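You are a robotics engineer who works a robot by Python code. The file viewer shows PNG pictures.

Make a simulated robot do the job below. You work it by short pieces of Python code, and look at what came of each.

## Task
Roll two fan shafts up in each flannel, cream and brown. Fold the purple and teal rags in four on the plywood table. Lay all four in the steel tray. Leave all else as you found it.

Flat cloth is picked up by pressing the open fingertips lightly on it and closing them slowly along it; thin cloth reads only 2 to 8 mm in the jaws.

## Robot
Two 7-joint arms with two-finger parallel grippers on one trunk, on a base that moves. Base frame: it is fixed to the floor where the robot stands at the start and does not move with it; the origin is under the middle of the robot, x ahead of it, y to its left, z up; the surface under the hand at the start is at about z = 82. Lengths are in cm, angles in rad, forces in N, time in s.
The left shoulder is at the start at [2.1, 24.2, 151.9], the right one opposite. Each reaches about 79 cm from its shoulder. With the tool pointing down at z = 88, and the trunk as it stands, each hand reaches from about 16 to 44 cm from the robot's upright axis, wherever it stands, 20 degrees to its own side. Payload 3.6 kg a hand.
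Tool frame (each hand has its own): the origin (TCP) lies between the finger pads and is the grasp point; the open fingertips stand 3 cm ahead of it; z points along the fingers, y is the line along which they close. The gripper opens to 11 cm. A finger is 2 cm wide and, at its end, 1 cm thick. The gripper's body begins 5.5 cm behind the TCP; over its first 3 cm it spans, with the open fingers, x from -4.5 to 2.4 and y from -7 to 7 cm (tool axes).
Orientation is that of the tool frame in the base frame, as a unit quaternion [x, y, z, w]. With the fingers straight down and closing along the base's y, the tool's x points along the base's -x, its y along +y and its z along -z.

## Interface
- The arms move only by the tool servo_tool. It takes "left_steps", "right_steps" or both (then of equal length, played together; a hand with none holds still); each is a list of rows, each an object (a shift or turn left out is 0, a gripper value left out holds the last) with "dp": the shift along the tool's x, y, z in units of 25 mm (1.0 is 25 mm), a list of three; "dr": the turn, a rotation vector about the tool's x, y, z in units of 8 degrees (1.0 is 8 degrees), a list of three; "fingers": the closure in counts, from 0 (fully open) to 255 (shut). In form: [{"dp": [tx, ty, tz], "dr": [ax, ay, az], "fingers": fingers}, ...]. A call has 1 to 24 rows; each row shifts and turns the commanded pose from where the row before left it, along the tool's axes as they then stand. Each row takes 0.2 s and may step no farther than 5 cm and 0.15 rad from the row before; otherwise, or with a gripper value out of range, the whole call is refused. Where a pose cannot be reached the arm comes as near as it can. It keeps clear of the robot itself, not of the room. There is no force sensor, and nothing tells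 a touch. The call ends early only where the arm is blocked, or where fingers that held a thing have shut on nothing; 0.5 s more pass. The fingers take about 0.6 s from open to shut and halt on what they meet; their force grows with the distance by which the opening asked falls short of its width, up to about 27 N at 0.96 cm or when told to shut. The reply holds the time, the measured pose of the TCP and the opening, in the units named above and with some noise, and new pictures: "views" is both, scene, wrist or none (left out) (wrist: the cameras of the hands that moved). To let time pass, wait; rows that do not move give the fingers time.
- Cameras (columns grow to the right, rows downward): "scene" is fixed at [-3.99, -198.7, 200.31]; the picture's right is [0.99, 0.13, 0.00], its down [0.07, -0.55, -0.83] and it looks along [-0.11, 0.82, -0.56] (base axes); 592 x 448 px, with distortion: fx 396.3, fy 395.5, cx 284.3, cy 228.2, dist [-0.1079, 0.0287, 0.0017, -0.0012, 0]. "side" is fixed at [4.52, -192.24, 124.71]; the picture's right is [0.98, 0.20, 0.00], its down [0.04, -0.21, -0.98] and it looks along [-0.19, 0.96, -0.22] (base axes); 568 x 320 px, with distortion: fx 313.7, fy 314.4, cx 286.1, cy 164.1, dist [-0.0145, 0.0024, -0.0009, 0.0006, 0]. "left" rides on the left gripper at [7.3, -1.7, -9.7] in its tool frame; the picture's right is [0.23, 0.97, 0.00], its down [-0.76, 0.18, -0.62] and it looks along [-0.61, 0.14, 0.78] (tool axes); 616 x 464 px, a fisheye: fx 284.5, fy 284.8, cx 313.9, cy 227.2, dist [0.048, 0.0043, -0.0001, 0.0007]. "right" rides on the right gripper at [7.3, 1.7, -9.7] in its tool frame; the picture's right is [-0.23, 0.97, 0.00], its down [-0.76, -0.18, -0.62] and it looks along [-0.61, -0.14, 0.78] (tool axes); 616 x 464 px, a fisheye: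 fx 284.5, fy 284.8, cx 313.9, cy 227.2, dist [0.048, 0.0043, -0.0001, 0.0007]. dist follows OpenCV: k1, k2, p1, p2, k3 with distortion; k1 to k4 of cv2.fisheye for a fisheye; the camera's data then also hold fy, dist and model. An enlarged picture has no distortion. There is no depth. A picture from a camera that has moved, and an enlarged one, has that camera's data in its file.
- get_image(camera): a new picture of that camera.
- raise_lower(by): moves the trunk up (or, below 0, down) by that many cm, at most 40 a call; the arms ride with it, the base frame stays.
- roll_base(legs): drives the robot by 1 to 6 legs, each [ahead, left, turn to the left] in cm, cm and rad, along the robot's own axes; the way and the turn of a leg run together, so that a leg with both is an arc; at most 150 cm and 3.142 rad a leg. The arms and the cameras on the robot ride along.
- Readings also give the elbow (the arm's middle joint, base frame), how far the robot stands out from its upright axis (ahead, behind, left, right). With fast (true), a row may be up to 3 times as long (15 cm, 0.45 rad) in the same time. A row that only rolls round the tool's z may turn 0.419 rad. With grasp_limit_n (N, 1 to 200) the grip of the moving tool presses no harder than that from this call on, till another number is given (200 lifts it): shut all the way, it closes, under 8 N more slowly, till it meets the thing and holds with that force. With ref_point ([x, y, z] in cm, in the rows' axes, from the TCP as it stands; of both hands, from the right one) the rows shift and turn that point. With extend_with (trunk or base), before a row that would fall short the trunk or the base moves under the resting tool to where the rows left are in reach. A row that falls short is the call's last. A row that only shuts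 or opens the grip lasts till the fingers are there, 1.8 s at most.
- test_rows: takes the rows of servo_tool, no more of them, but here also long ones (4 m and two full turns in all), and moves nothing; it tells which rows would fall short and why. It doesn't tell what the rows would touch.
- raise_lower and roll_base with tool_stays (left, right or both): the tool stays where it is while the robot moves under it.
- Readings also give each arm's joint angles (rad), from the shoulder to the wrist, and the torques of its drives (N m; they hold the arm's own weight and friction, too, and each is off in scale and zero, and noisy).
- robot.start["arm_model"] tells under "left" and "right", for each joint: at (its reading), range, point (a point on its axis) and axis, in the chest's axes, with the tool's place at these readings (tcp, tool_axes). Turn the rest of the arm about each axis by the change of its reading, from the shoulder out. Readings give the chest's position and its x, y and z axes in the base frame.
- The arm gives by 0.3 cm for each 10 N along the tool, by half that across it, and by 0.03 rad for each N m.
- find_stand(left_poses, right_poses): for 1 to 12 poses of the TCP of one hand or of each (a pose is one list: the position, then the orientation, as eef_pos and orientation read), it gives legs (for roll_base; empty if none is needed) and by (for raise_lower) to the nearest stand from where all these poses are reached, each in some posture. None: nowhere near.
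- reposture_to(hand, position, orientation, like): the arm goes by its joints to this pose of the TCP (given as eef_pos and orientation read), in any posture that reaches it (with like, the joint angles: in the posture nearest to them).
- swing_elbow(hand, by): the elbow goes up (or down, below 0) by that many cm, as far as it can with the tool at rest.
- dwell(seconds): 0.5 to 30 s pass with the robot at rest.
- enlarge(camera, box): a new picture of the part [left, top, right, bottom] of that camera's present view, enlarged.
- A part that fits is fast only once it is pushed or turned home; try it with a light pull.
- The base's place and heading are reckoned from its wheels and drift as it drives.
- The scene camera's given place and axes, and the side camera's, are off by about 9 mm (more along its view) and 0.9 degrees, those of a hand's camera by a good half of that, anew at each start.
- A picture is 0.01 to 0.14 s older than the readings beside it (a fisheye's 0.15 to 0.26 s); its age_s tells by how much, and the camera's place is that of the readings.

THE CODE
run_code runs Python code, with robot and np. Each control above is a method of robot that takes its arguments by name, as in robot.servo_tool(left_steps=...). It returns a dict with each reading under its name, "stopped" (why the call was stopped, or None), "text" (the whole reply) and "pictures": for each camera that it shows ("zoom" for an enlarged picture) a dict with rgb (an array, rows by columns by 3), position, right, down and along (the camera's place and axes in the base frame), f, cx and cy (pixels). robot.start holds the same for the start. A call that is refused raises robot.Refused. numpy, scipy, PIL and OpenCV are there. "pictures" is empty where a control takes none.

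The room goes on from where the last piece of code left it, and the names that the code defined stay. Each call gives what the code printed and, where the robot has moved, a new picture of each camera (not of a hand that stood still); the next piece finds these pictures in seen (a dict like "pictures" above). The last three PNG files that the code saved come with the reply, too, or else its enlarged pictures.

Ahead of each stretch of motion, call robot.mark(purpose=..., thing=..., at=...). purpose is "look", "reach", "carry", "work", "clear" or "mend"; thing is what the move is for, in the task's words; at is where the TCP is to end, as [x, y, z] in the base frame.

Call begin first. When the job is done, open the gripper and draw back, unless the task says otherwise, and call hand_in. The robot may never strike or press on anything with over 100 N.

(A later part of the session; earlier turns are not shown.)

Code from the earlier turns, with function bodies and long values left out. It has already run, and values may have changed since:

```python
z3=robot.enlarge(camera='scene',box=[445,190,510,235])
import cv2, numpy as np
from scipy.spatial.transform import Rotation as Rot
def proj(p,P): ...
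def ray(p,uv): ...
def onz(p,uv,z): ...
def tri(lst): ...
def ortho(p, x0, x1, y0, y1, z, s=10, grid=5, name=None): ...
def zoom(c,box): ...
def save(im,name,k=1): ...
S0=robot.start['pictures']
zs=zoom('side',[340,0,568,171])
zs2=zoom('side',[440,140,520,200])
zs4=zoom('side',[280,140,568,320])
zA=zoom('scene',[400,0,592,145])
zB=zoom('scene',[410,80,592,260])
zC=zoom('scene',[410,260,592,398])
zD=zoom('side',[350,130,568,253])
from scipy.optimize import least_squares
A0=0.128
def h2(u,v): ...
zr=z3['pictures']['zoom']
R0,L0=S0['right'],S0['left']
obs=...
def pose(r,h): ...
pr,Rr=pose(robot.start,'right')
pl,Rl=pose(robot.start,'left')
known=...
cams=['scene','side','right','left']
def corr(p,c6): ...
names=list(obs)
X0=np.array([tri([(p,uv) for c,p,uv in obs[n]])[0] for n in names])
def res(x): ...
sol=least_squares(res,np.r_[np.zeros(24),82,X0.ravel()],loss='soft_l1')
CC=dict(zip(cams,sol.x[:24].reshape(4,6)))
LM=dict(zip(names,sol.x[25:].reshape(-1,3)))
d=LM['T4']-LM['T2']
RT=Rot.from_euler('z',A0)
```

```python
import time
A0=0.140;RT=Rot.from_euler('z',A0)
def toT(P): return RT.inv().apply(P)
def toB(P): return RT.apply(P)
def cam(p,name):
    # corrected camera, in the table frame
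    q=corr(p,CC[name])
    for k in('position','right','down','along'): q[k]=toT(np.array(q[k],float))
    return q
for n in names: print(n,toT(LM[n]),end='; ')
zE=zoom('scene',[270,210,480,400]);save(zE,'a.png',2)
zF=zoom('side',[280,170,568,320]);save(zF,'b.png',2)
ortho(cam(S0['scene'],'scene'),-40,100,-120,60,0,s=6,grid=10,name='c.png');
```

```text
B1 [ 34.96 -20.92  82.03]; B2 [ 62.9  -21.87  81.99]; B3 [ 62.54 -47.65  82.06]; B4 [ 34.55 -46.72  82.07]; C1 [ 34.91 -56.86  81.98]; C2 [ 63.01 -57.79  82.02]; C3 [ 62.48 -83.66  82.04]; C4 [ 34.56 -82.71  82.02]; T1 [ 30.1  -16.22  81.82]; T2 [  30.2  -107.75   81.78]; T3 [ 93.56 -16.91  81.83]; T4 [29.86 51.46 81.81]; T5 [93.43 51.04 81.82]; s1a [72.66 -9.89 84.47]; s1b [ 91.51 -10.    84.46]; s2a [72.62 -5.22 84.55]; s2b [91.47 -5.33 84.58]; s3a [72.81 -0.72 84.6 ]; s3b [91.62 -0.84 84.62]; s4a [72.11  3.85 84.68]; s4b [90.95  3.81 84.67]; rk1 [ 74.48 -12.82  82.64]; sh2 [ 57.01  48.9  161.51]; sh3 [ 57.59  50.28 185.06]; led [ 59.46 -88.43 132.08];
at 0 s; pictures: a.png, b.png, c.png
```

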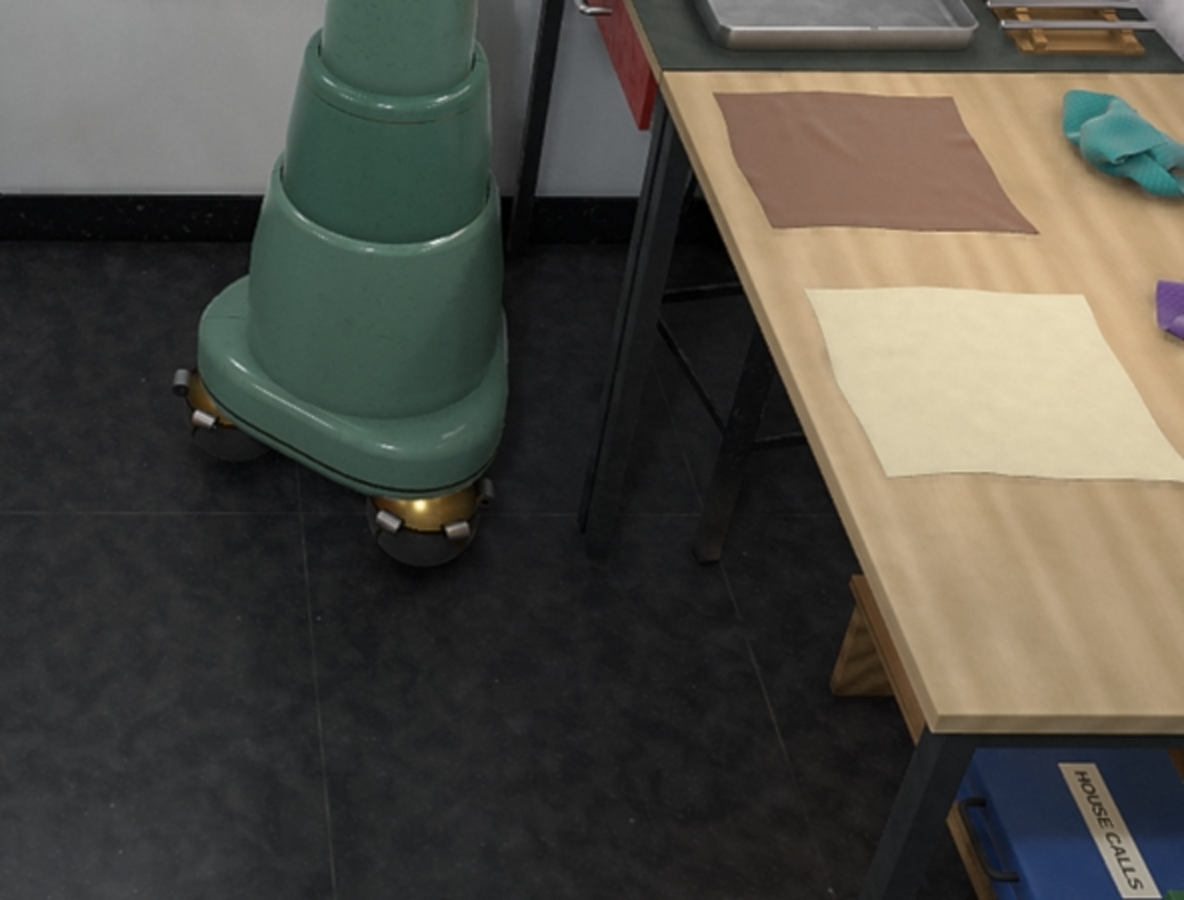

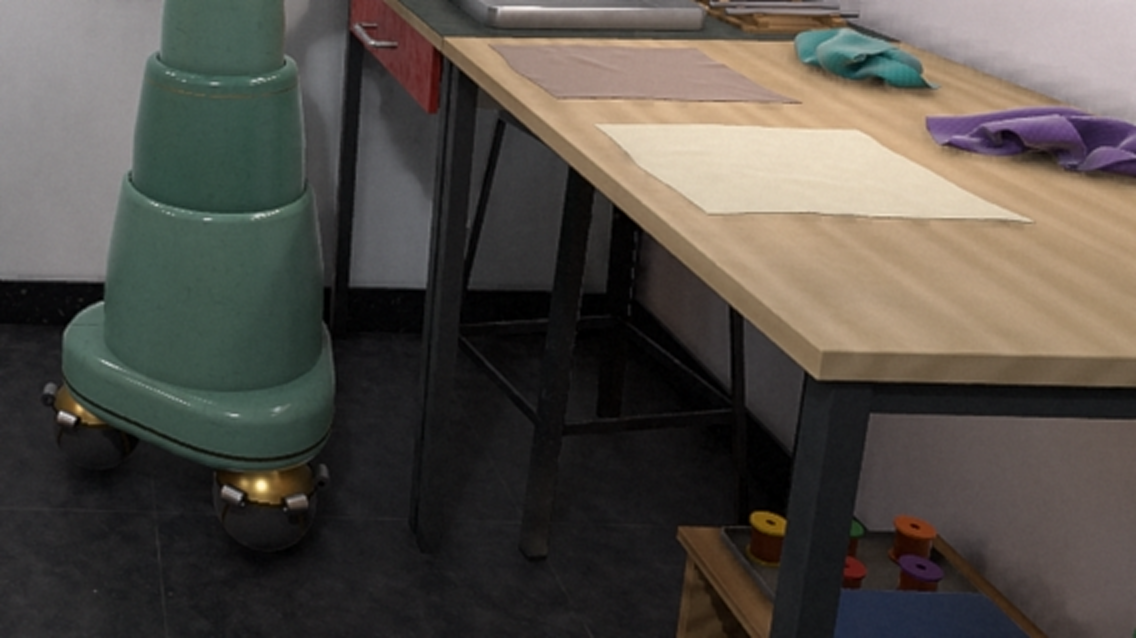

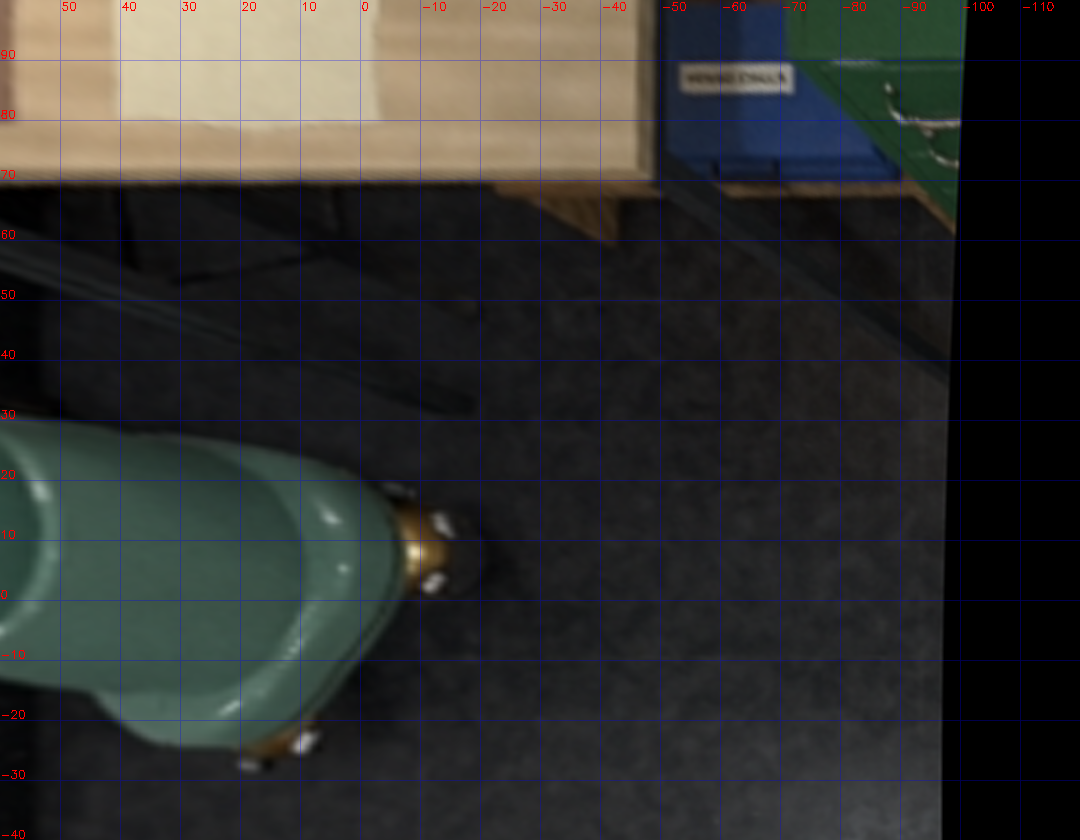

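```python
AM=robot.start['arm_model']
def fk(h,q):
    m=AM[h];R=np.eye(3);t=np.zeros(3);pts=[];axs=[]
    for i in range(7):
        a=np.array(m['axis'][i]);a=a/np.linalg.norm(a);p=np.array(m['point'][i])
        pts.append(R@p+t);axs.append(R@a)
        Ri=Rot.from_rotvec(a*(q[i]-m['at'][i])).as_matrix()
        t=R@(p-Ri@p)+t;R=R@Ri
    return R@np.array(m['tcp'])+t,R@np.array(m['tool_axes']).T,np.array(pts),np.array(axs)
def ik(h,p,R,q0,it=60):
    rg=np.array(AM[h]['range']);q=np.array(q0,float).copy()
    for _ in range(it):
        P,Rm,pts,axs=fk(h,q)
        e=np.r_[(p-P),20*Rot.from_matrix(R@Rm.T).as_rotvec()]
        if np.linalg.norm(e)<.05: break
        J=np.vstack([np.cross(axs,P-pts).T,20*axs.T])
        dq=J.T@np.linalg.solve(J@J.T+1.0*np.eye(6),e)
        dq*=min(1,.4/np.abs(dq).max())
        q=np.clip(q+dq,rg[:,0]+.05,rg[:,1]-.05)
    return q,np.linalg.norm(e)
def ori(yaw=0,pitch=0,roll=0):
    # table frame. yaw about z; pitch>0 leans the fingers forward (about tool y); roll about the level x of the yawed hand
    return Rot.from_euler('z',yaw,degrees=True)*Rot.from_euler('x',roll,degrees=True)*Rot.from_euler('y',-pitch,degrees=True)*Rot.from_quat([0,1,0,0])
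print(ori(0,45).as_matrix())
rng=np.random.default_rng(0)
def sols(h,pT,RTl,stand,n=12):
    p=np.array(pT,float)-np.array(stand);rg=np.array(AM[h]['range']);out=[]
    for k in range(n):
        q0=np.array(AM[h]['at']) if k==0 else rng.uniform(rg[:,0],rg[:,1])
        q,e=ik(h,p,RTl.as_matrix(),q0)
        if e<.1: out.append((q,fk(h,q)[2][3]+np.array(stand)))
    return out
for zc in(135,125,115):
  for pit in(30,45,60):
    s=sols('left',[80,-5,86],ori(0,pit),[10,-29,zc],n=5)
    print(zc,pit,len(s),s[0] if s else '')
P=toB([80,-5,86.]);print(robot.find_stand(left_poses=[list(P)+list((RT*ori(0,45)).as_quat())])['text'])
```

```text
[[-0.71  0.    0.71]
 [ 0.    1.    0.  ]
 [-0.71  0.   -0.71]]
135 30 0 
135 45 0 
135 60 0 
125 30 0 
125 45 4 (array([ 1.04,  0.07, -0.66,  0.23,  0.63, -0.52,  0.31]), array([ 40.12,  -4.55, 111.31]))
125 60 2 (array([ 0.86,  0.16, -0.7 ,  0.53,  0.08, -0.32,  0.79]), array([ 36.91,  -1.63, 106.36]))
115 30 1 (array([ 1.17,  0.09, -0.46,  0.43,  0.74, -1.22,  0.46]), array([ 41.72,  -3.28, 105.38]))
115 45 2 (array([ 0.93,  0.22, -0.53,  0.88,  0.62, -1.08,  0.6 ]), array([38.15,  0.53, 98.68]))
115 60 2 (array([ 0.81,  0.3 , -0.62,  1.03,  0.36, -0.78,  0.75]), array([35.62,  2.7 , 95.92]))
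legs: [[0.0, 0.0, -0.262]]
by: -60.0
at 0 s; pictures: scene, side
```

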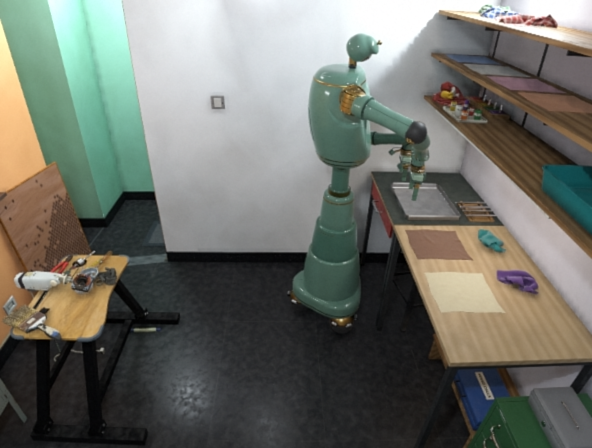

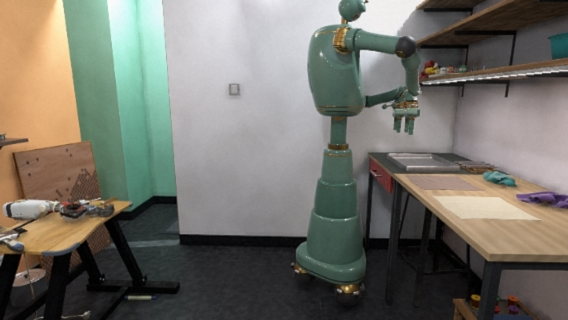

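```python
def fs(l=None,r=None):
    kw={}
    if l: kw['left_poses']=[list(toB(np.array(p,float)))+list((RT*R).as_quat()) for p,R in l]
    if r: kw['right_poses']=[list(toB(np.array(p,float)))+list((RT*R).as_quat()) for p,R in r]
    return robot.find_stand(**kw)['text'].replace('\n',' ')
for pit in (0,45):
  for x in (45,55,60,65,70,75,80,85,90):
    p=toT([x,0,86.]);print(pit,x,fs(l=[(toT([x,24,86.]),ori(-8,pit))],r=[(toT([x,-24,86.]),ori(-8,pit))]))
```

```text
0 45 legs: [] by: -30.0
0 55 legs: [] by: -40.0
0 60 legs: [] by: -50.0
0 65 legs: [] by: -60.0
0 70 legs: [] by: -60.0
0 75 legs: None by: None
0 80 legs: None by: None
0 85 legs: None by: None
0 90 legs: None by: None
45 45 legs: [] by: -20.0
45 55 legs: [] by: -30.0
45 60 legs: [] by: -30.0
45 65 legs: [] by: -40.0
45 70 legs: [] by: -40.0
45 75 legs: [] by: -50.0
45 80 legs: [] by: -60.0
45 85 legs: [] by: -60.0
45 90 legs: None by: None
at 0 s; pictures: scene, side
```

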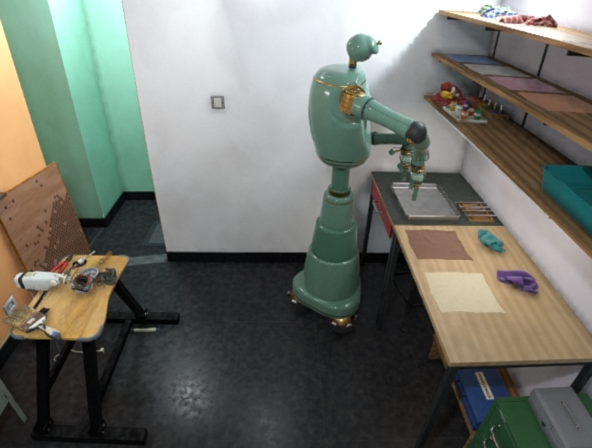

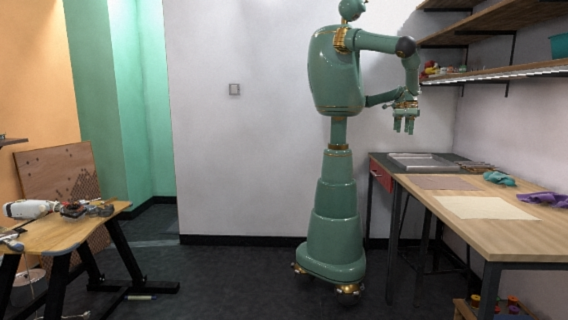

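```python
def margin(h,q):
    rg=np.array(AM[h]['range']);return np.minimum(q-rg[:,0],rg[:,1]-q)
for zc in (118,115):
  for h,v,rl in(('right',-10,1),('left',3.8,-1)):
    for u in (81,79.5):
      for roll in (0,15):
        s=sols(h,[u-1.8,v,84.5+1.8],ori(0,45,rl*roll),[10.5,-3,zc],n=8)
        print(zc,h,u,roll,len(s),[ (np.round(q,2).tolist(),np.round(e).tolist()) for q,e in s[:2]])
print(ori(0,45,15).as_matrix())
```

```text
118 right 81 0 3 [([1.35, -0.02, -1.92, 0.62, -2.38, 0.77, -2.2], [43.0, -24.0, 110.0]), ([1.4, -0.04, -2.11, 0.62, -2.22, 0.71, -2.13], [43.0, -23.0, 111.0])]
118 right 81 15 3 [([1.31, 0.1, -1.8, 0.73, -2.33, 0.59, -2.09], [43.0, -28.0, 109.0]), ([1.52, -0.04, -2.52, 0.73, 1.51, -0.3, 1.53], [43.0, -24.0, 114.0])]
118 right 79.5 0 3 [([1.38, 0.05, -1.96, 0.8, -2.48, 0.83, -2.07], [43.0, -26.0, 111.0]), ([0.83, -0.27, -0.13, 0.8, -0.05, -1.07, 0.65], [37.0, -18.0, 100.0])]
118 right 79.5 15 2 [([1.33, 0.16, -1.83, 0.88, -2.45, 0.64, -1.96], [43.0, -29.0, 110.0]), ([0.79, -0.25, -0.04, 0.88, 0.19, -1.02, 0.55], [36.0, -19.0, 99.0])]
118 left 81 0 5 [([1.02, -0.1, -0.78, 0.61, 0.4, -1.0, 0.96], [40.0, 16.0, 104.0]), ([0.94, -0.35, 0.13, 0.61, -0.28, -0.93, 0.55], [38.0, 11.0, 103.0])]
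118 left 81 15 3 [([0.94, -0.04, -0.62, 0.72, 0.52, -0.9, 0.86], [39.0, 18.0, 102.0]), ([0.88, -0.28, 0.06, 0.72, 0.11, -0.92, 0.49], [37.0, 13.0, 101.0])]
118 left 79.5 0 4 [([0.95, -0.05, -0.77, 0.79, 0.4, -1.1, 1.01], [39.0, 18.0, 102.0]), ([1.55, -0.09, -2.52, 0.79, 1.42, -0.58, 1.63], [43.0, 17.0, 115.0])]
118 left 79.5 15 5 [([0.87, -0.01, -0.62, 0.87, 0.51, -0.99, 0.91], [38.0, 19.0, 100.0]), ([1.57, -0.01, -2.52, 0.88, -2.1, 0.33, -1.45], [44.0, 19.0, 116.0])]
115 right 81 0 1 [([1.42, 0.03, -1.93, 0.74, -2.39, 0.84, -2.19], [43.0, -25.0, 109.0])]
115 right 81 15 4 [([1.38, 0.15, -1.81, 0.83, -2.33, 0.66, -2.08], [43.0, -29.0, 108.0]), ([1.2, 0.15, -1.36, 0.83, -2.63, 0.83, -2.34], [42.0, -29.0, 104.0])]
115 right 79.5 0 6 [([1.45, 0.09, -1.96, 0.89, -2.46, 0.88, -2.09], [43.0, -27.0, 110.0]), ([1.29, 0.12, -1.6, 0.89, 0.96, -1.03, 1.4], [43.0, -28.0, 106.0])]
115 right 79.5 15 4 [([1.4, 0.2, -1.83, 0.97, -2.43, 0.7, -1.97], [43.0, -31.0, 109.0]), ([0.8, -0.35, 0.15, 0.96, 0.1, -1.11, 0.45], [36.0, -17.0, 97.0])]
115 left 81 0 4 [([1.02, -0.07, -0.75, 0.73, 0.44, -1.12, 0.97], [40.0, 17.0, 101.0]), ([0.92, -0.35, 0.08, 0.73, -0.18, -1.06, 0.55], [38.0, 11.0, 100.0])]
115 left 81 15 6 [([0.95, -0.03, -0.59, 0.83, 0.55, -1.02, 0.89], [39.0, 19.0, 99.0]), ([1.61, -0.02, -2.52, 0.83, 1.5, -0.33, 1.58], [44.0, 19.0, 114.0])]
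115 left 79.5 0 4 [([0.96, -0.03, -0.74, 0.88, 0.45, -1.22, 1.02], [39.0, 18.0, 99.0]), ([1.25, 0.11, -1.5, 0.88, -2.81, 1.07, -2.35], [42.0, 22.0, 105.0])]
115 left 79.5 15 4 [([0.88, -0.0, -0.59, 0.96, 0.54, -1.1, 0.94], [38.0, 20.0, 97.0]), ([1.57, 0.1, -2.26, 0.96, -2.2, 0.5, -1.66], [44.0, 22.0, 113.0])]
[[-0.71  0.    0.71]
 [ 0.18  0.97  0.18]
 [-0.68  0.26 -0.68]]
at 0 s; pictures: none, as the robot has not moved
```

```python
def ik_best(h,pT,Rl,stand,q0,elb=None):
    p=np.array(pT,float)-np.array(stand);return ik(h,p,Rl.as_matrix(),q0,it=100)
qa=np.array([0.6,0.3,-0.7,1.5,0.9,-1.8,1.2]);qb=np.array([1.0,0.6,-1.5,1.5,-2.3,1.2,-2.1])
st=[10.5,-70,117]
for q0 in(qa,qb):
  print('family')
  for name,p,R in [('down',[42,-78,85],ori(0,0)),('place',[41,-72,85],ori(90,45)),('pinch',[36,-78,85],ori(90,0)),('back',[40,-77,85],ori(90,0,25)),
     ('fwd',[46,-77,85],ori(90,0,-55)),('farback',[58,-77,85],ori(90,0,25)),('farfwd',[63,-77,85],ori(90,0,-50)),('palm',[45,-77,85],ori(0,70)),('farpalm',[62,-77,85],ori(0,70))]:
    q,e=ik_best('right',p,R,st,q0);print(name,R.apply([0,0,1]),q,round(e,2),fk('right',q)[2][3]+st)
```

```text
family
down [ 0.  0. -1.] [ 0.58  0.33 -0.94  2.05  2.   -2.81  2.45] 0.04 [  30.5  -102.02   92.65]
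place [ 0.    0.71 -0.71] [ 0.45  0.59 -0.93  2.09  1.49 -1.33 -0.15] 0.01 [  25.95 -109.64   93.37]
pinch [ 0.  0. -1.] [ 0.64  0.43 -1.16  2.24  1.93 -2.63  0.99] 0.05 [  31.1  -104.79   94.2 ]
back [-0.42  0.   -0.91] [ 0.81  0.35 -1.12  1.79  2.35 -2.55  0.77] 0.02 [  35.15 -102.42   97.08]
fwd [ 0.82 -0.   -0.57] [ 0.61  0.47 -1.48  2.19  0.4  -2.08  0.59] 0.0 [  29.44 -105.82   93.43]
farback [-0.42  0.   -0.91] [ 1.08 -0.03 -0.91  0.73  2.03 -2.54  0.07] 0.03 [ 40.74 -91.05 103.94]
farfwd [ 0.77 -0.   -0.64] [ 0.88  0.38 -1.33  1.67  0.56 -1.56  0.21] 0.0 [  36.11 -103.15   98.56]
palm [ 0.94  0.   -0.34] [ 0.1   0.39 -1.14  2.14 -0.4  -1.59  1.69] 0.01 [  16.65 -103.68   87.48]
farpalm [ 0.94  0.   -0.34] [ 0.42  0.26 -0.95  1.69 -0.23 -1.26  1.52] 0.02 [ 26.47 -99.85  89.6 ]
family
down [ 0.  0. -1.] [ 1.3   0.5  -1.72  2.05 -2.45  1.73 -2.07] 0.0 [  40.06 -106.48  108.82]
place [ 0.    0.71 -0.71] [ 1.56  0.58 -2.24  2.09 -2.24  0.26 -2.95] 0.04 [  39.85 -109.21  114.9 ]
pinch [ 0.  0. -1.] [ 1.84  0.2  -2.33  2.24 -2.09  1.   -2.95] 0.04 [ 42.84 -98.41 123.34]
back [-0.42  0.   -0.91] [ 1.6   0.33 -2.09  1.79 -1.57  1.36 -2.95] 17.55 [  42.85 -101.72  116.43]
fwd [ 0.82 -0.   -0.57] [ 1.91 -0.35 -2.52  2.21 -2.81  1.61 -2.11] 6.35 [ 40.26 -81.81 124.49]
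farback [-0.42  0.   -0.91] [ 1.47  0.02 -2.05  0.75 -1.57  1.83 -2.95] 34.05 [ 43.41 -92.22 112.64]
farfwd [ 0.77 -0.   -0.64] [ 1.77  0.02 -2.52  1.68 -2.81  1.1  -2.62] 1.9 [ 43.52 -92.95 120.88]
palm [ 0.94  0.   -0.34] [ 1.8  -0.35 -2.52  2.16 -2.81  1.99 -0.54] 11.04 [ 40.92 -81.81 121.35]
farpalm [ 0.94  0.   -0.34] [ 1.83 -0.33 -2.52  1.77 -2.81  1.43 -0.63] 14.41 [ 41.09 -82.53 122.13]
at 0 s; pictures: none, as the robot has not moved
```

```python
from scipy.spatial.transform import Slerp
from scipy.interpolate import PchipInterpolator
class St: pass
G=St();G.r=robot.start;G.cmd={};G.fing={'left':0,'right':0}
G.D=np.zeros(3)   # drift: true table frame = rot(D[2]) about PIV + shift
PIV=np.array([50.,-35,0])
def b2t(P):
    return Rot.from_euler('z',G.D[2]).apply(toT(np.array(P,float))-PIV)+PIV+[G.D[0],G.D[1],0]
def t2b(P):
    return toB(Rot.from_euler('z',-G.D[2]).apply(np.array(P,float)-PIV-[G.D[0],G.D[1],0])+PIV)
def RB2T(): return Rot.from_euler('z',G.D[2]-A0)
def cam(p,name):
    q=corr(p,CC[name])
    if name in('scene','side'):
        for k in('position','right','down','along'): q[k]=toT(np.array(q[k],float))
    else:
        q['position']=b2t(q['position'])
        for k in('right','down','along'): q[k]=RB2T().apply(np.array(q[k],float))
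    return q
def now(h):
    p,R=pose(G.r,h);return b2t(p),RB2T()*R
def cnt(w): return int(round(np.clip(255*(1-w/11.),0,255)))
def status(r=None):
    r=r or G.r
    for h in('left','right'):
        p,R=now(h);print(h,p,'z',R.apply([0,0,1]),'y',R.apply([0,1,0]),'w',r[h+'_grip_width'],'q',np.array(r[h+'_joint angles']),'tq',np.array(r[h+'_joint torques']),'elb',np.round(b2t(r[h+'_elbow'])))
    x,y,a=r['robot x, y, heading'];print('base',b2t([x,y,0])[:2],round(a-A0+G.D[2],3),'chest',b2t(r['chest position']),np.array(r['chest axes'][0]),'stopped',r['stopped'],'t',r['time_s'])
def upd(r):
    G.r=r;G.cmd={};return r
def mark(purpose,thing,at): robot.mark(purpose=purpose,thing=thing,at=[float(a) for a in t2b(at)])
def start(h): return G.cmd.get(h) or now(h)
def path(h,wps,frm=None):
    # wps: (n rows, position, Rot or None, opening cm or None); smooth, no overshoot
    p0,R0=frm or start(h);T=[0];P=[np.array(p0,float)];Rs=[R0];W=[None]
    for n,p,R,w in wps:
        T.append(T[-1]+n);P.append(P[-1] if p is None else np.array(p,float));Rs.append(R if R is not None else Rs[-1]);W.append(w)
    t=np.arange(1,T[-1]+1)
    Pp=PchipInterpolator(T,np.array(P))(t) if len(T)>2 else P[0]+(P[1]-P[0])*(t/T[-1])[:,None]
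    Rr=Slerp(T,Rot.concatenate(Rs))(t)
    out=[];wl=11*(1-G.fing[h]/255)
    for k in range(1,len(T)):
        for i in range(T[k-1],T[k]):
            w=None
            if W[k] is not None: w=wl+(W[k]-wl)*(i+1-T[k-1])/(T[k]-T[k-1])
            out.append((Pp[i],Rr[i],w))
        if W[k] is not None: wl=W[k]
    return out
def rows(h,pts,frm=None):
    p,R=frm or now(h);out=[]
    for p1,R1,w in pts:
        d={'dp':(R.inv().apply(p1-p)/2.5).tolist(),'dr':(np.degrees((R.inv()*R1).as_rotvec())/8).tolist()}
        if w is not None: d['fingers']=cnt(w)
        out.append(d);p,R=p1,R1
    return out
def chk(rs):
    return round(max(np.linalg.norm(r['dp'])*2.5 for r in rs),2),round(max(np.radians(np.linalg.norm(r['dr'])*8) for r in rs),3)
def pad(L,R):
    if L and R:
        n=max(len(L),len(R));L=L+[(L[-1][0],L[-1][1],None)]*(n-len(L));R=R+[(R[-1][0],R[-1][1],None)]*(n-len(R))
    return L,R
def test(L=None,R=None):
    L,R=pad(L,R);kw={}
    for h,P in(('left',L),('right',R)):
        if P:
            print(h,len(P),chk(rows(h,P)),end=' ')
            if len(P)>24: P=[P[int(round(i))] for i in np.linspace(0,len(P)-1,24)]
            kw[h+'_steps']=rows(h,P)
    print(robot.test_rows(**kw)['text'])
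def go(L=None,R=None,views=None,quiet=False,**k):
    L,R=pad(L,R);n=len(L or R)
    for h,P in(('left',L),('right',R)):
        if P:
            a,b=chk(rows(h,P));assert k.get('fast') or (a<=5 and b<=.15),(h,a,b)
    nc=int(np.ceil(n/24));cuts=np.round(np.linspace(0,n,nc+1)).astype(int)
    for i,j in zip(cuts[:-1],cuts[1:]):
        kw=dict(k)
        for h,P in(('left',L),('right',R)):
            if P: kw[h+'_steps']=rows(h,P[i:j])
        if views and j==n: kw['views']=views
        r=upd(robot.servo_tool(**kw))
        for h,P in(('left',L),('right',R)):
            if P:
                for x in kw[h+'_steps']: G.fing[h]=x.get('fingers',G.fing[h])
                if not quiet: print(h,'err',now(h)[0]-P[j-1][0],round(np.degrees((now(h)[1].inv()*P[j-1][1]).magnitude()),1),'w',r[h+'_grip_width'])
        if r['stopped']: print('STOPPED',r['stopped']);break
    return r
def drive(u,v,head=0,**k):
    x,y,a=G.r['robot x, y, heading'];P=t2b([u,v,0]);a1=head+A0-G.D[2];da=a1-a
    d=Rot.from_euler('z',-(a+da/2)).apply([P[0]-x,P[1]-y,0])
    return upd(robot.roll_base(legs=[[float(d[0]),float(d[1]),float(da)]],**k))
def repost(h,p,R,like): return upd(robot.reposture_to(hand=h,position=t2b(p).tolist(),orientation=(RB2T().inv()*R).as_quat().tolist(),like=[float(x) for x in like]))
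status()
ch=np.array(G.r['chest position'])
pB=np.array([47,-14,104.]);RBs=ori(0,45)
qn,e=ik('right',pB-ch,RBs.as_matrix(),[0.5,0.3,-1.0,1.5,0.6,-1.0,1.0]);print(qn,e,fk('right',qn)[2][3]+ch)
q0=np.array(G.r['right_joint angles'])
for t in np.linspace(0,1,9):
    P,Rm,pts,_=fk('right',q0+(qn-q0)*t);print(P+ch,Rm[:,2],Rm[:,1],pts[5]+ch)
```

```text
left [ 34.87   0.88 106.85] z [-0.    0.01 -1.  ] y [0.14 0.99 0.01] w 11.0 q [ 0.17 -0.08 -0.53  1.63  0.84 -2.29  1.37] tq [ 7.23 -6.31  0.2   4.53 -0.06  0.01  0.02] elb [ 12.  19. 122.]
right [ 33.99 -23.71 108.79] z [ 0.01  0.   -1.  ] y [0.14 0.99 0.01] w 11.0 q [ 1.4   0.61 -2.15  1.77 -2.21  1.1  -2.12] tq [13.44  2.13  5.22  1.69  0.    0.1   0.02] elb [ 22. -44. 145.]
base [ 0.35 -0.09] -0.144 chest [  0.2   -0.04 151.91] [ 1.  0. -0.] stopped None t 0.0
[ 0.29  0.36 -0.88  1.51  0.09 -1.1   1.34] 0.0019850242196436073 [ 12.6  -32.93 123.73]
[ 37.14 -18.7  109.04] [ 0.01  0.   -1.  ] [0. 1. 0.] [ 36.89 -18.8  128.03]
[ 34.97  -8.73 109.57] [-0.08  0.38 -0.92] [0.51 0.81 0.29] [ 36.52 -15.99 127.06]
[ 34.9   -0.38 112.74] [-0.07  0.7  -0.71] [0.91 0.33 0.24] [ 36.16 -13.69 126.22]
[ 37.44   4.94 116.98] [ 0.08  0.89 -0.44] [ 0.97 -0.17 -0.17] [ 35.86 -12.   125.42]
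[ 42.07   6.36 120.23] [ 0.34  0.91 -0.23] [ 0.61 -0.4  -0.69] [ 35.63 -10.98 124.52]
[ 47.23   3.96 120.7 ] [ 0.62  0.77 -0.14] [ 0.02 -0.19 -0.98] [ 35.43 -10.67 123.37]
[ 50.84  -1.29 117.59] [ 0.83  0.52 -0.22] [-0.43  0.31 -0.85] [ 35.14 -11.08 121.85]
[ 51.05  -7.82 111.47] [ 0.87  0.23 -0.44] [-0.43  0.8  -0.42] [ 34.59 -12.21 119.87]
[ 47. -14. 104.] [ 0.71  0.   -0.71] [-0.  1. -0.] [ 33.57 -13.99 117.43]
at 0 s; pictures: none, as the robot has not moved
```

```python
Rl_=RB2T()*ori(0,40)
L=path('left',[(8,b2t([45,21,105]),Rl_,3.8)])
test(L=L)
mark('reach','fan shaft',L[-1][0]);go(L=L)
mark('reach','fan shaft',b2t([45,-15,105]))
try:
    repost('right',b2t([45,-15,105]),Rl_,qn)
except robot.Refused as e: print('refused',e)
status()
```

```text
left 8 (np.float64(2.33), np.float64(0.088)) every row is in reach
left err [-0.02  0.05  0.03] 0.2 w 3.74
left [ 47.46  14.58 105.03] z [ 0.64 -0.09 -0.77] y [0.14 0.99 0.  ] w 3.74 q [ 0.15  0.46 -0.63  1.67  0.29 -1.14  1.08] tq [ 7.39  2.09  3.37  4.17 -0.59  0.21  0.02] elb [ 13.  35. 124.]
right [ 42.48 -21.11 104.96] z [ 0.63 -0.09 -0.77] y [ 0.14  0.99 -0.  ] w 11.0 q [ 0.24  0.37 -0.79  1.62  0.24 -1.23  1.25] tq [ 9.19  1.43  3.11  6.01 -0.36  0.18  0.01] elb [  6. -35. 123.]
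base [ 0.35 -0.09] -0.144 chest [  0.18  -0.02 151.91] [ 1.  0. -0.] stopped None t 5.9
at 6 s; pictures: scene, right, left, side
```

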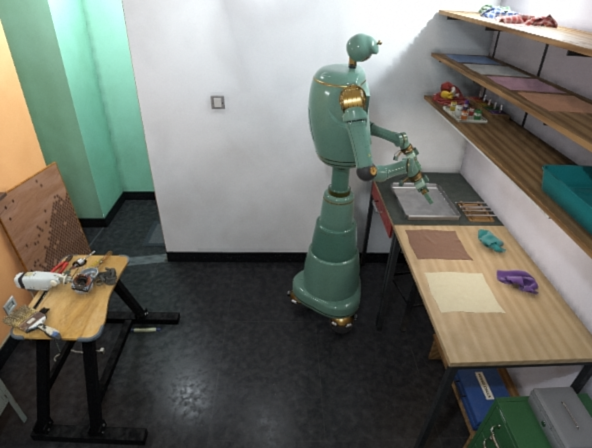

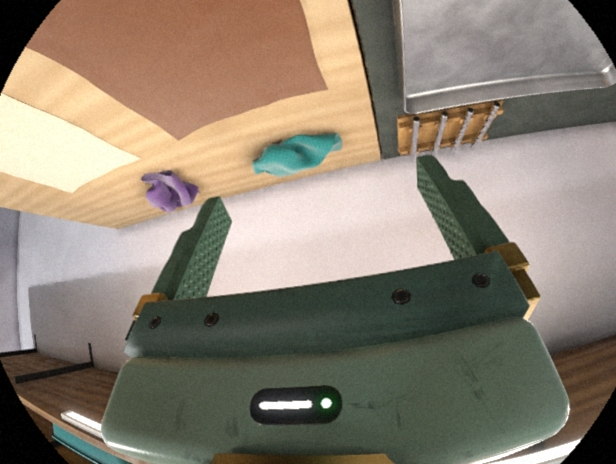

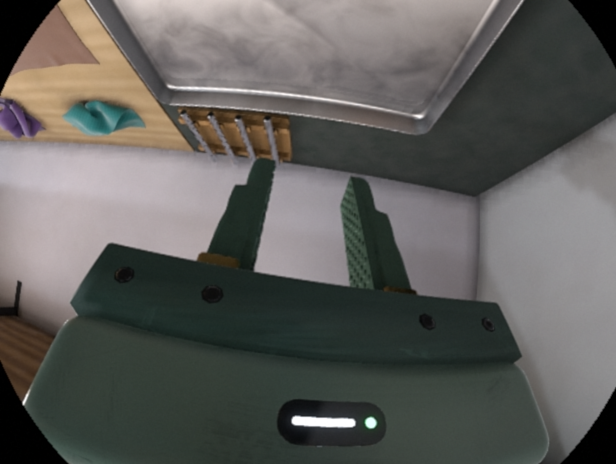

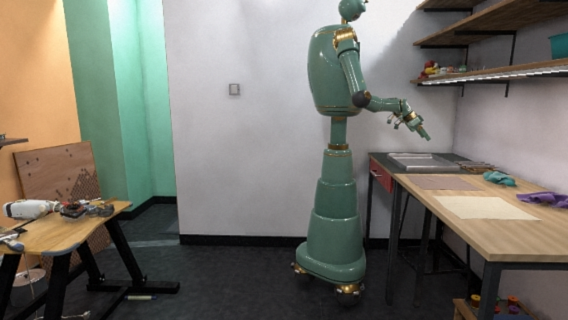

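```python
S1=dict(seen);r1=G.r
save(S1['right'],'a.png',2);save(S1['left'],'b.png',2)
zG=zoom('side',[360,80,460,160]);zH=zoom('scene',[385,125,475,215])
im=np.vstack([cv2.resize(zG['rgb'],None,fx=2,fy=2,interpolation=cv2.INTER_CUBIC)[:,:1136],cv2.resize(zH['rgb'],None,fx=2,fy=2,interpolation=cv2.INTER_CUBIC)[:,:1136]]);save(im,'c.png')
```

```text
at 6 s; pictures: a.png, b.png, c.png
```

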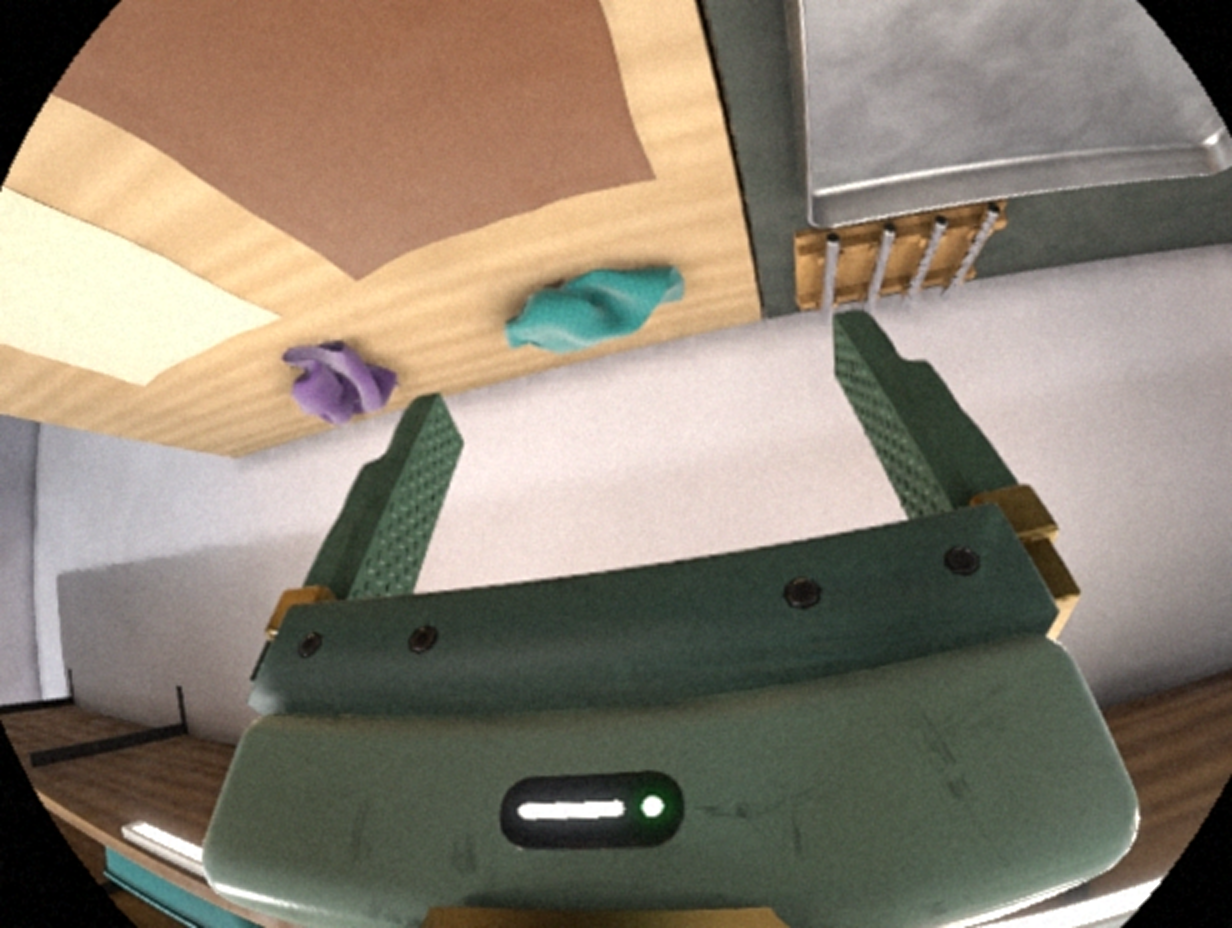

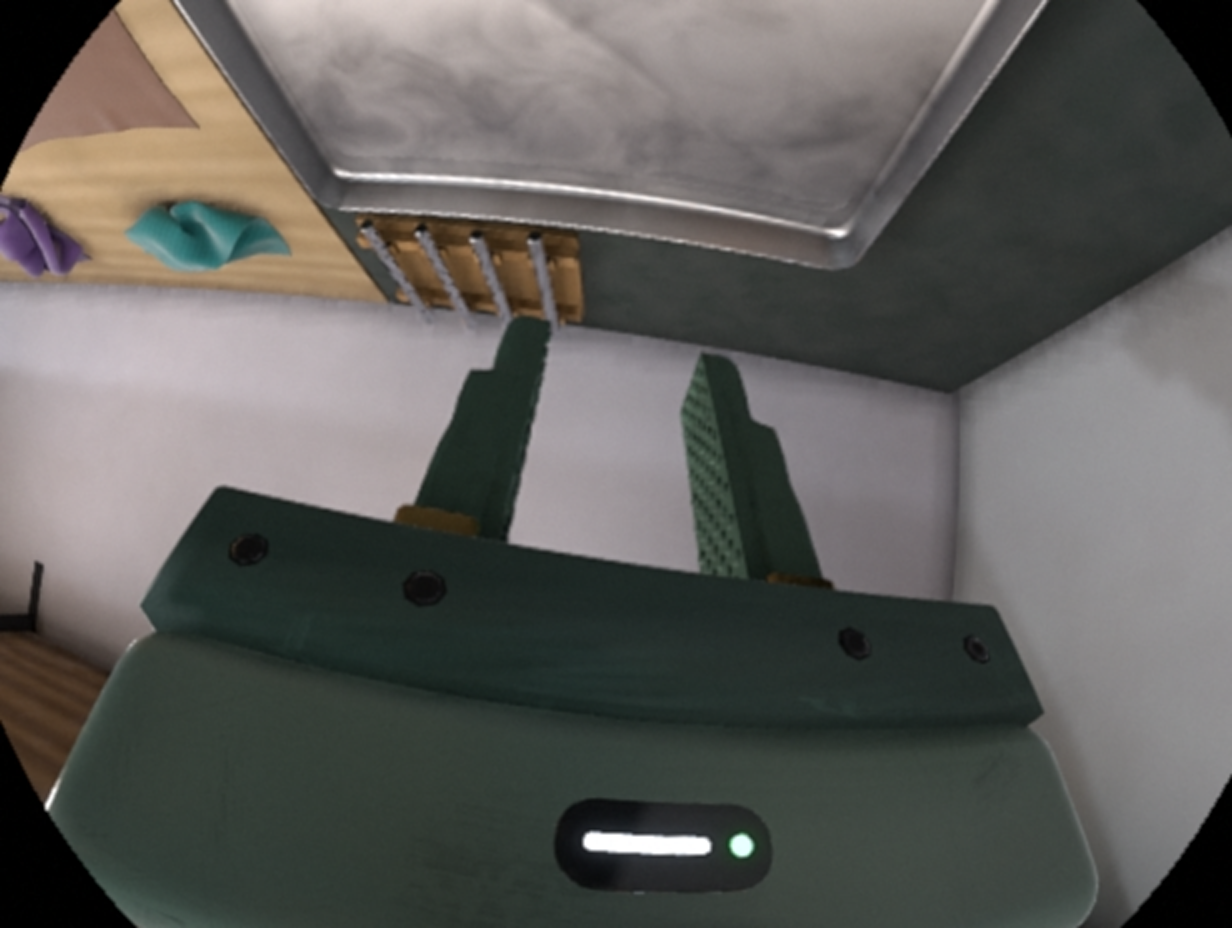

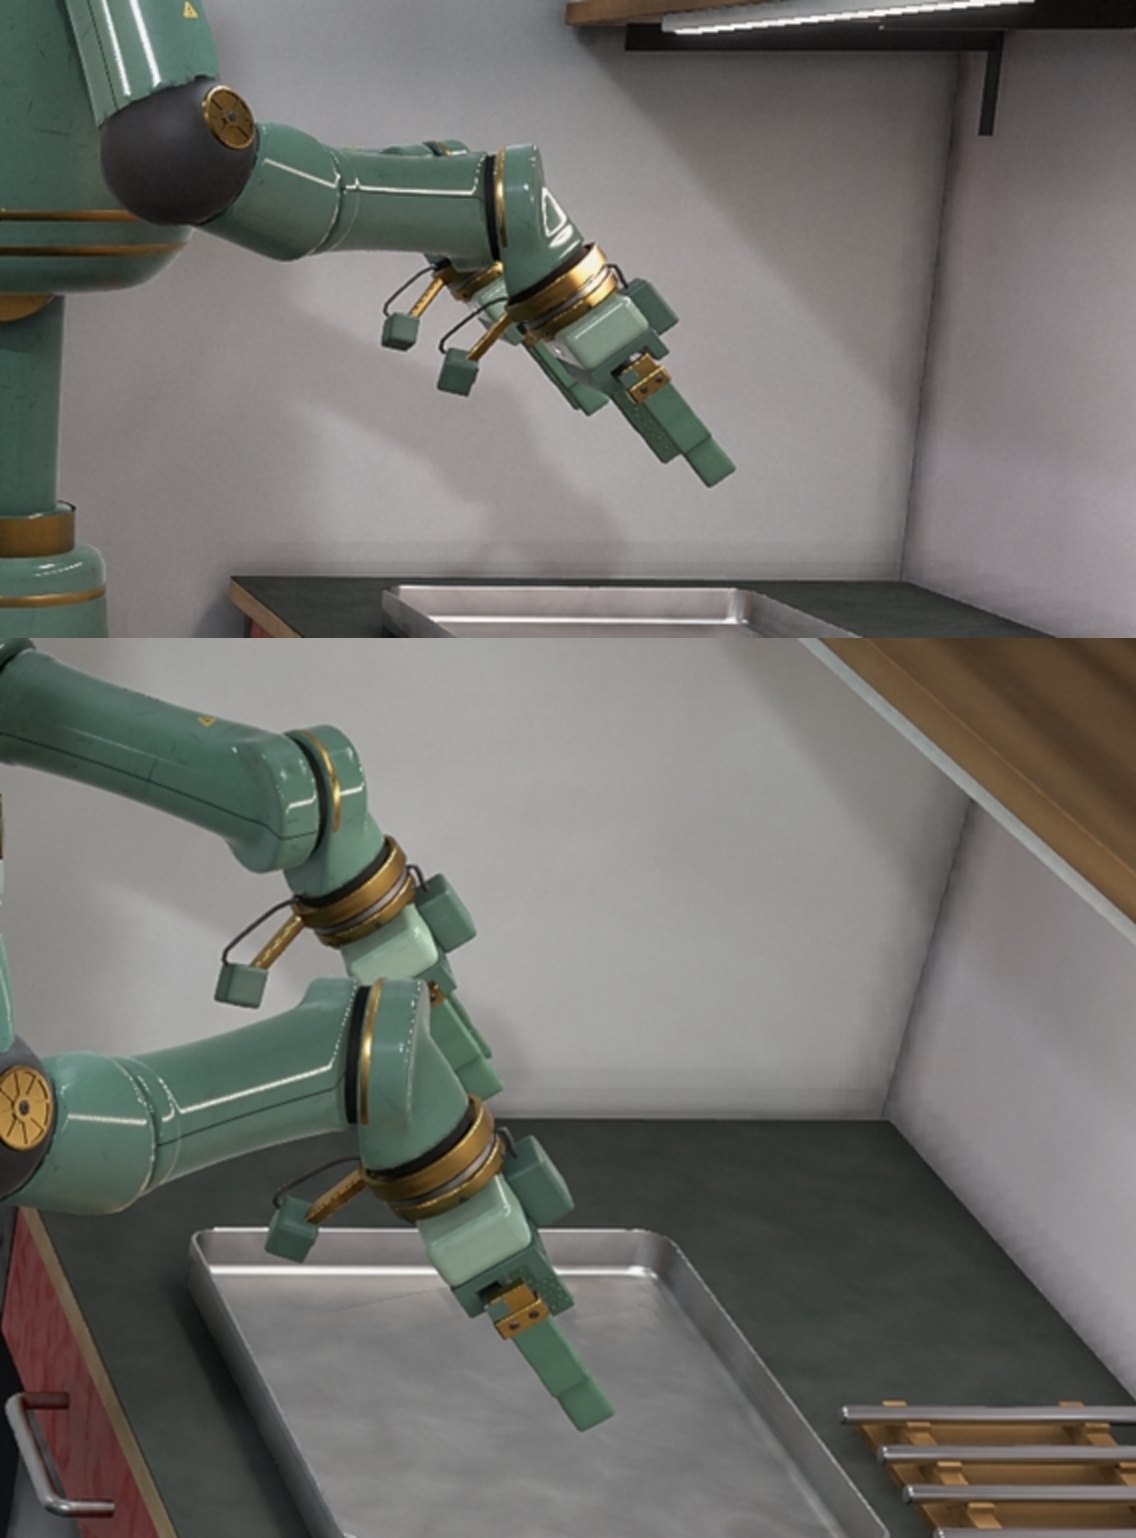

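```python
R1,L1=S1['right'],S1['left']
for n,uv in dict(B2=(655,179),B3=(358,280),C2=(281,316),C3=(146,386),T3=(759,319),s1a=(833,240),s2a=(889,230),s3a=(941,222),s4a=(993,208)).items(): obs[n].append(('right',R1,h2(*uv)))
for n,uv in dict(B2=(199,127),s1a=(367,228),s2a=(422,231),s3a=(478,236),s4a=(535,238),T5=(953,391),T3=(386,302)).items(): obs[n].append(('left',L1,h2(*uv)))
pr1,Rr1=pose(r1,'right');pl1,Rl1=pose(r1,'left')
known+=[('side',zG,h2(724,478),pr1+Rr1.apply([0,-6.4,3])),('scene',zH,h2(599,783),pr1+Rr1.apply([0,-6.4,3]))]
for uv,t in [((440,394),(1,-5.5,3)),((463,442),(-1,-5.5,3)),((835,314),(1,5.5,3)),((836,374),(-1,5.5,3))]:
    known.append(('right',R0,h2(*uv),pr+Rr.apply(t)))
for uv,t in [((406,294),(1,-5.5,3)),((826,384),(1,5.5,3)),((799,435),(-1,5.5,3))]:
    known.append(('left',L0,h2(*uv),pl+Rl.apply(t)))
for uv,t in [((551,322),(1,-1.87,3)),((702,353),(1,1.87,3)),((681,412),(-1,1.87,3))]:
    known.append(('left',L1,h2(*uv),pl1+Rl1.apply(t)))
sol=least_squares(res,sol.x,loss='soft_l1')
CC=dict(zip(cams,sol.x[:24].reshape(4,6)));print({k:(v[:3],np.degrees(v[3:])) for k,v in CC.items()},sol.x[24],np.sqrt(np.mean(sol.fun**2)))
LM={n:toT(X) for n,X in zip(names,sol.x[25:].reshape(-1,3))}
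for n in names: print(n,LM[n],end='; ')
print()
for c,p,uv,P in known: print(c,proj(corr(p,CC[c]),P)[0]-uv,end='; ')
print()
sc=cam(zG,'side')
for nm,uv,v in [('chest front',(195,225),0),('chest bottom',(100,290),-5),('cam bottom',(472,397),-20),('shelf',(567,25),49),('bracket',(627,50),44),('bracket low',(987,134),44),('led',(667,33),20)]:
    d=ray(sc,h2(*uv))[0];o=sc['position'];print(nm,o+d*(v-o[1])/d[1])
print(cam(S1['right'],'right')['position'],now('right')[0])
```

```text
{'scene': (array([ 0.13,  0.63, -1.86]), array([-0.09,  0.33,  0.24])), 'side': (array([-1.43,  0.08,  0.69]), array([-0.27, -1.04, -0.29])), 'right': (array([-0.31, -0.07, -1.21]), array([-0.08, -0.7 , -0.27])), 'left': (array([0.43, 0.02, 0.4 ]), array([0.12, 0.57, 0.29]))} 81.3564274376478 1.7884348921863933
B1 [ 35.31 -20.44  81.6 ]; B2 [ 63.43 -21.67  81.53]; B3 [ 62.92 -47.72  81.59]; B4 [ 34.79 -46.46  81.63]; C1 [ 35.26 -56.51  81.49]; C2 [ 63.41 -57.86  81.56]; C3 [ 62.73 -84.02  81.59]; C4 [ 34.82 -82.57  81.45]; T1 [ 30.37 -15.68  81.42]; T2 [  30.21 -108.02   81.24]; T3 [ 94.58 -16.52  81.36]; T4 [30.09 52.03 81.39]; T5 [95.03 52.96 81.3 ]; s1a [73.53 -9.28 84.01]; s1b [92.66 -9.33 83.92]; s2a [73.63 -4.36 84.01]; s2b [92.66 -4.59 84.04]; s3a [73.92  0.35 84.  ]; s3b [92.83 -0.03 84.09]; s4a [73.32  5.14 84.  ]; s4b [92.19  4.7  84.13]; rk1 [ 75.41 -12.13  82.1 ]; sh2 [ 58.14  50.47 161.93]; sh3 [ 58.75  51.88 185.76]; led [ 59.73 -88.84 132.11]; 
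scene [-0.55 -0.2 ]; side [ 0.25 -0.96]; scene [-3.35  0.84]; side [-1.32  0.55]; side [-0.7  -3.08]; scene [-2.77 -0.87]; right [ 1.38 -0.82]; right [2.74 1.86]; right [-3.25 -0.48]; right [-2.68  0.76]; left [-0.42 -0.86]; left [ 2.71 -1.13]; left [1.55 2.86]; left [-0.05 -1.27]; left [-0.46 -0.99]; left [-1.04  1.84]; 
chest front [ 14.6    0.   117.25]
chest bottom [  6.95  -5.   112.77]
cam bottom [ 29.63 -20.   106.61]
shelf [ 57.34  49.   133.45]
bracket [ 61.13  44.   131.08]
bracket low [ 93.65  44.   123.67]
led [ 55.49  20.   131.72]
[ 29.81 -17.85 107.87] [ 42.48 -21.11 104.96]
at 6 s; pictures: none, as the robot has not moved
```

```python
views=[R0,L0,R1,L1]
vt=[(pr,Rr),(pl,Rl),(pr1,Rr1),(pl1,Rl1)]
def vi(p):
    for i,v in enumerate(views):
        if v is p: return i
def vcorr(p,i,V):
    q=dict(p);Rv=Rot.from_rotvec(V[i,3:]);q['position']=Rv.apply(np.array(p['position'])-vt[i][0])+vt[i][0]+V[i,:3]
    for k in('right','down','along'): q[k]=Rv.apply(np.array(p[k]))
    return q
fing=[('right',0,(440,394),(1,-5.5)),('right',0,(463,442),(-1,-5.5)),('right',0,(835,314),(1,5.5)),('right',0,(836,374),(-1,5.5)),
('left',1,(406,294),(1,-5.5)),('left',1,(826,384),(1,5.5)),('left',1,(799,435),(-1,5.5)),('left',3,(551,322),(1,-1.87)),('left',3,(702,353),(1,1.87)),('left',3,(681,412),(-1,1.87))]
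ext=[('scene',zB,(216,612),0),('side',zs,(503,501),0),('scene',zB,(167,521),1),('side',zs,(456,492),1),('side',zG,(724,478),2),('scene',zH,(599,783),2)]
def res2(x,pr_=False):
    C=x[:24].reshape(4,6);zt_=x[24];V=x[25:49].reshape(4,6);fg=x[49:52];X=x[52:].reshape(-1,3);r=[]
    for n,Xn in zip(names,X):
        for c,p,uv in obs[n]:
            q=corr(p,C[cams.index(c)]);i=vi(p)
            if i is not None: q=vcorr(q,i,V)
            e=(proj(q,Xn)[0]-uv);r+=list(e/0.7)
            if pr_ and np.abs(e).max()>1: print(n,c,i,e)
        if n[0] in 'BC': r.append((Xn[2]-zt_-.2)/.1)
        if n[0]=='T': r.append((Xn[2]-zt_)/.1)
    for c,i,uv,(sx,y) in fing:
        P=vt[i][0]+vt[i][1].apply([sx*fg[0],y+np.sign(y)*fg[2],fg[1]]);e=proj(corr(views[i],C[cams.index(c)]),P)[0]-h2(*uv);r+=list(e/1.)
        if pr_: print('f',c,e)
    for c,p,uv,i in ext:
        P=vt[i][0]+V[i,:3]+vt[i][1].apply([0,-6.4,3]);e=proj(corr(p,C[cams.index(c)]),P)[0]-h2(*uv);r+=list(e/1.)
        if pr_: print('e',c,e)
    for i in range(4):
        k=1 if i<2 else .6
        r+=list(C[i,:3]/(np.array([.5,.5,.9])*k));r+=list(C[i,3:]/(.01*k))
        r+=list(V[i,:3]/.22);r+=list(V[i,3:]/.006)
    r.append((zt_-82)/.5);r+=list((fg-[1,3,0])/.1)
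    return np.array(r)
sol2=least_squares(res2,np.r_[np.zeros(24),82,np.zeros(24),1,3,0,sol.x[25:]])
res2(sol2.x,True)
CC=dict(zip(cams,sol2.x[:24].reshape(4,6)));print({k:(v[:3],np.degrees(v[3:])) for k,v in CC.items()},sol2.x[24],np.sqrt(np.mean(sol2.fun**2)))
V=sol2.x[25:49].reshape(4,6);print(V[:,:3],np.degrees(V[:,3:]),sol2.x[49:52])
LM={n:toT(X) for n,X in zip(names,sol2.x[52:].reshape(-1,3))}
for n in names: print(n,LM[n],end='; ')
```

```text
C2 right 2 [0.46 1.04]
T2 scene None [1.06 0.26]
T2 side None [-1.43 -0.19]
sh2 scene None [2.19 0.3 ]
sh2 side None [-3.84 -0.08]
f right [-0.5  -0.85]
f right [0.04 0.11]
f right [-0.33  0.54]
f right [-0.14 -0.05]
f left [0.85 0.59]
f left [ 0.68 -0.61]
f left [0.98 0.59]
f left [-0.47 -0.15]
f left [-0.69  0.08]
f left [-0.28 -0.19]
e scene [-0.69  0.86]
e side [0.32 0.01]
e scene [-1.11  0.98]
e side [0.46 0.57]
e side [ 1.02 -1.13]
e scene [-0.84 -0.7 ]
{'scene': (array([ 0.71,  0.6 , -1.48]), array([-0.09,  0.5 ,  0.37])), 'side': (array([-0.85, -0.1 ,  1.01]), array([-0.24, -0.84, -0.13])), 'right': (array([-0.15, -0.17, -0.96]), array([ 0.24, -0.28,  0.34])), 'left': (array([0.34, 0.12, 0.08]), array([0.05, 0.21, 0.17]))} 81.76632115386958 0.8031151175252604
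[[-0.23  0.1  -0.03]
 [ 0.18 -0.01  0.24]
 [ 0.04  0.44 -0.05]
 [ 0.04 -0.44 -0.08]] [[-0.41  0.63 -0.45]
 [-0.21  0.02 -0.18]
 [-0.43 -0.94  1.14]
 [-0.15 -0.08 -0.3 ]] [0.92 3.   0.06]
B1 [ 34.96 -20.67  81.99]; B2 [ 62.99 -21.69  81.94]; B3 [ 62.67 -47.54  82.01]; B4 [ 34.53 -46.66  82.05]; C1 [ 34.9  -56.81  81.94]; C2 [ 63.12 -57.74  81.96]; C3 [ 62.72 -83.6   81.95]; C4 [ 34.56 -82.76  81.96]; T1 [ 30.07 -15.94  81.78]; T2 [  30.19 -107.96   81.7 ]; T3 [ 93.91 -16.58  81.81]; T4 [29.94 52.44 81.74]; T5 [93.97 52.17 81.73]; s1a [72.96 -9.42 84.46]; s1b [91.94 -9.49 84.41]; s2a [73.03 -4.52 84.44]; s2b [91.92 -4.77 84.52]; s3a [73.3   0.17 84.41]; s3b [92.08 -0.23 84.57]; s4a [72.65  4.89 84.43]; s4b [91.43  4.48 84.61]; rk1 [ 74.83 -12.29  82.55]; sh2 [ 57.76  50.01 161.94]; sh3 [ 58.04  51.69 185.7 ]; led [ 59.48 -88.64 132.3 ];
at 6 s; pictures: none, as the robot has not moved
```

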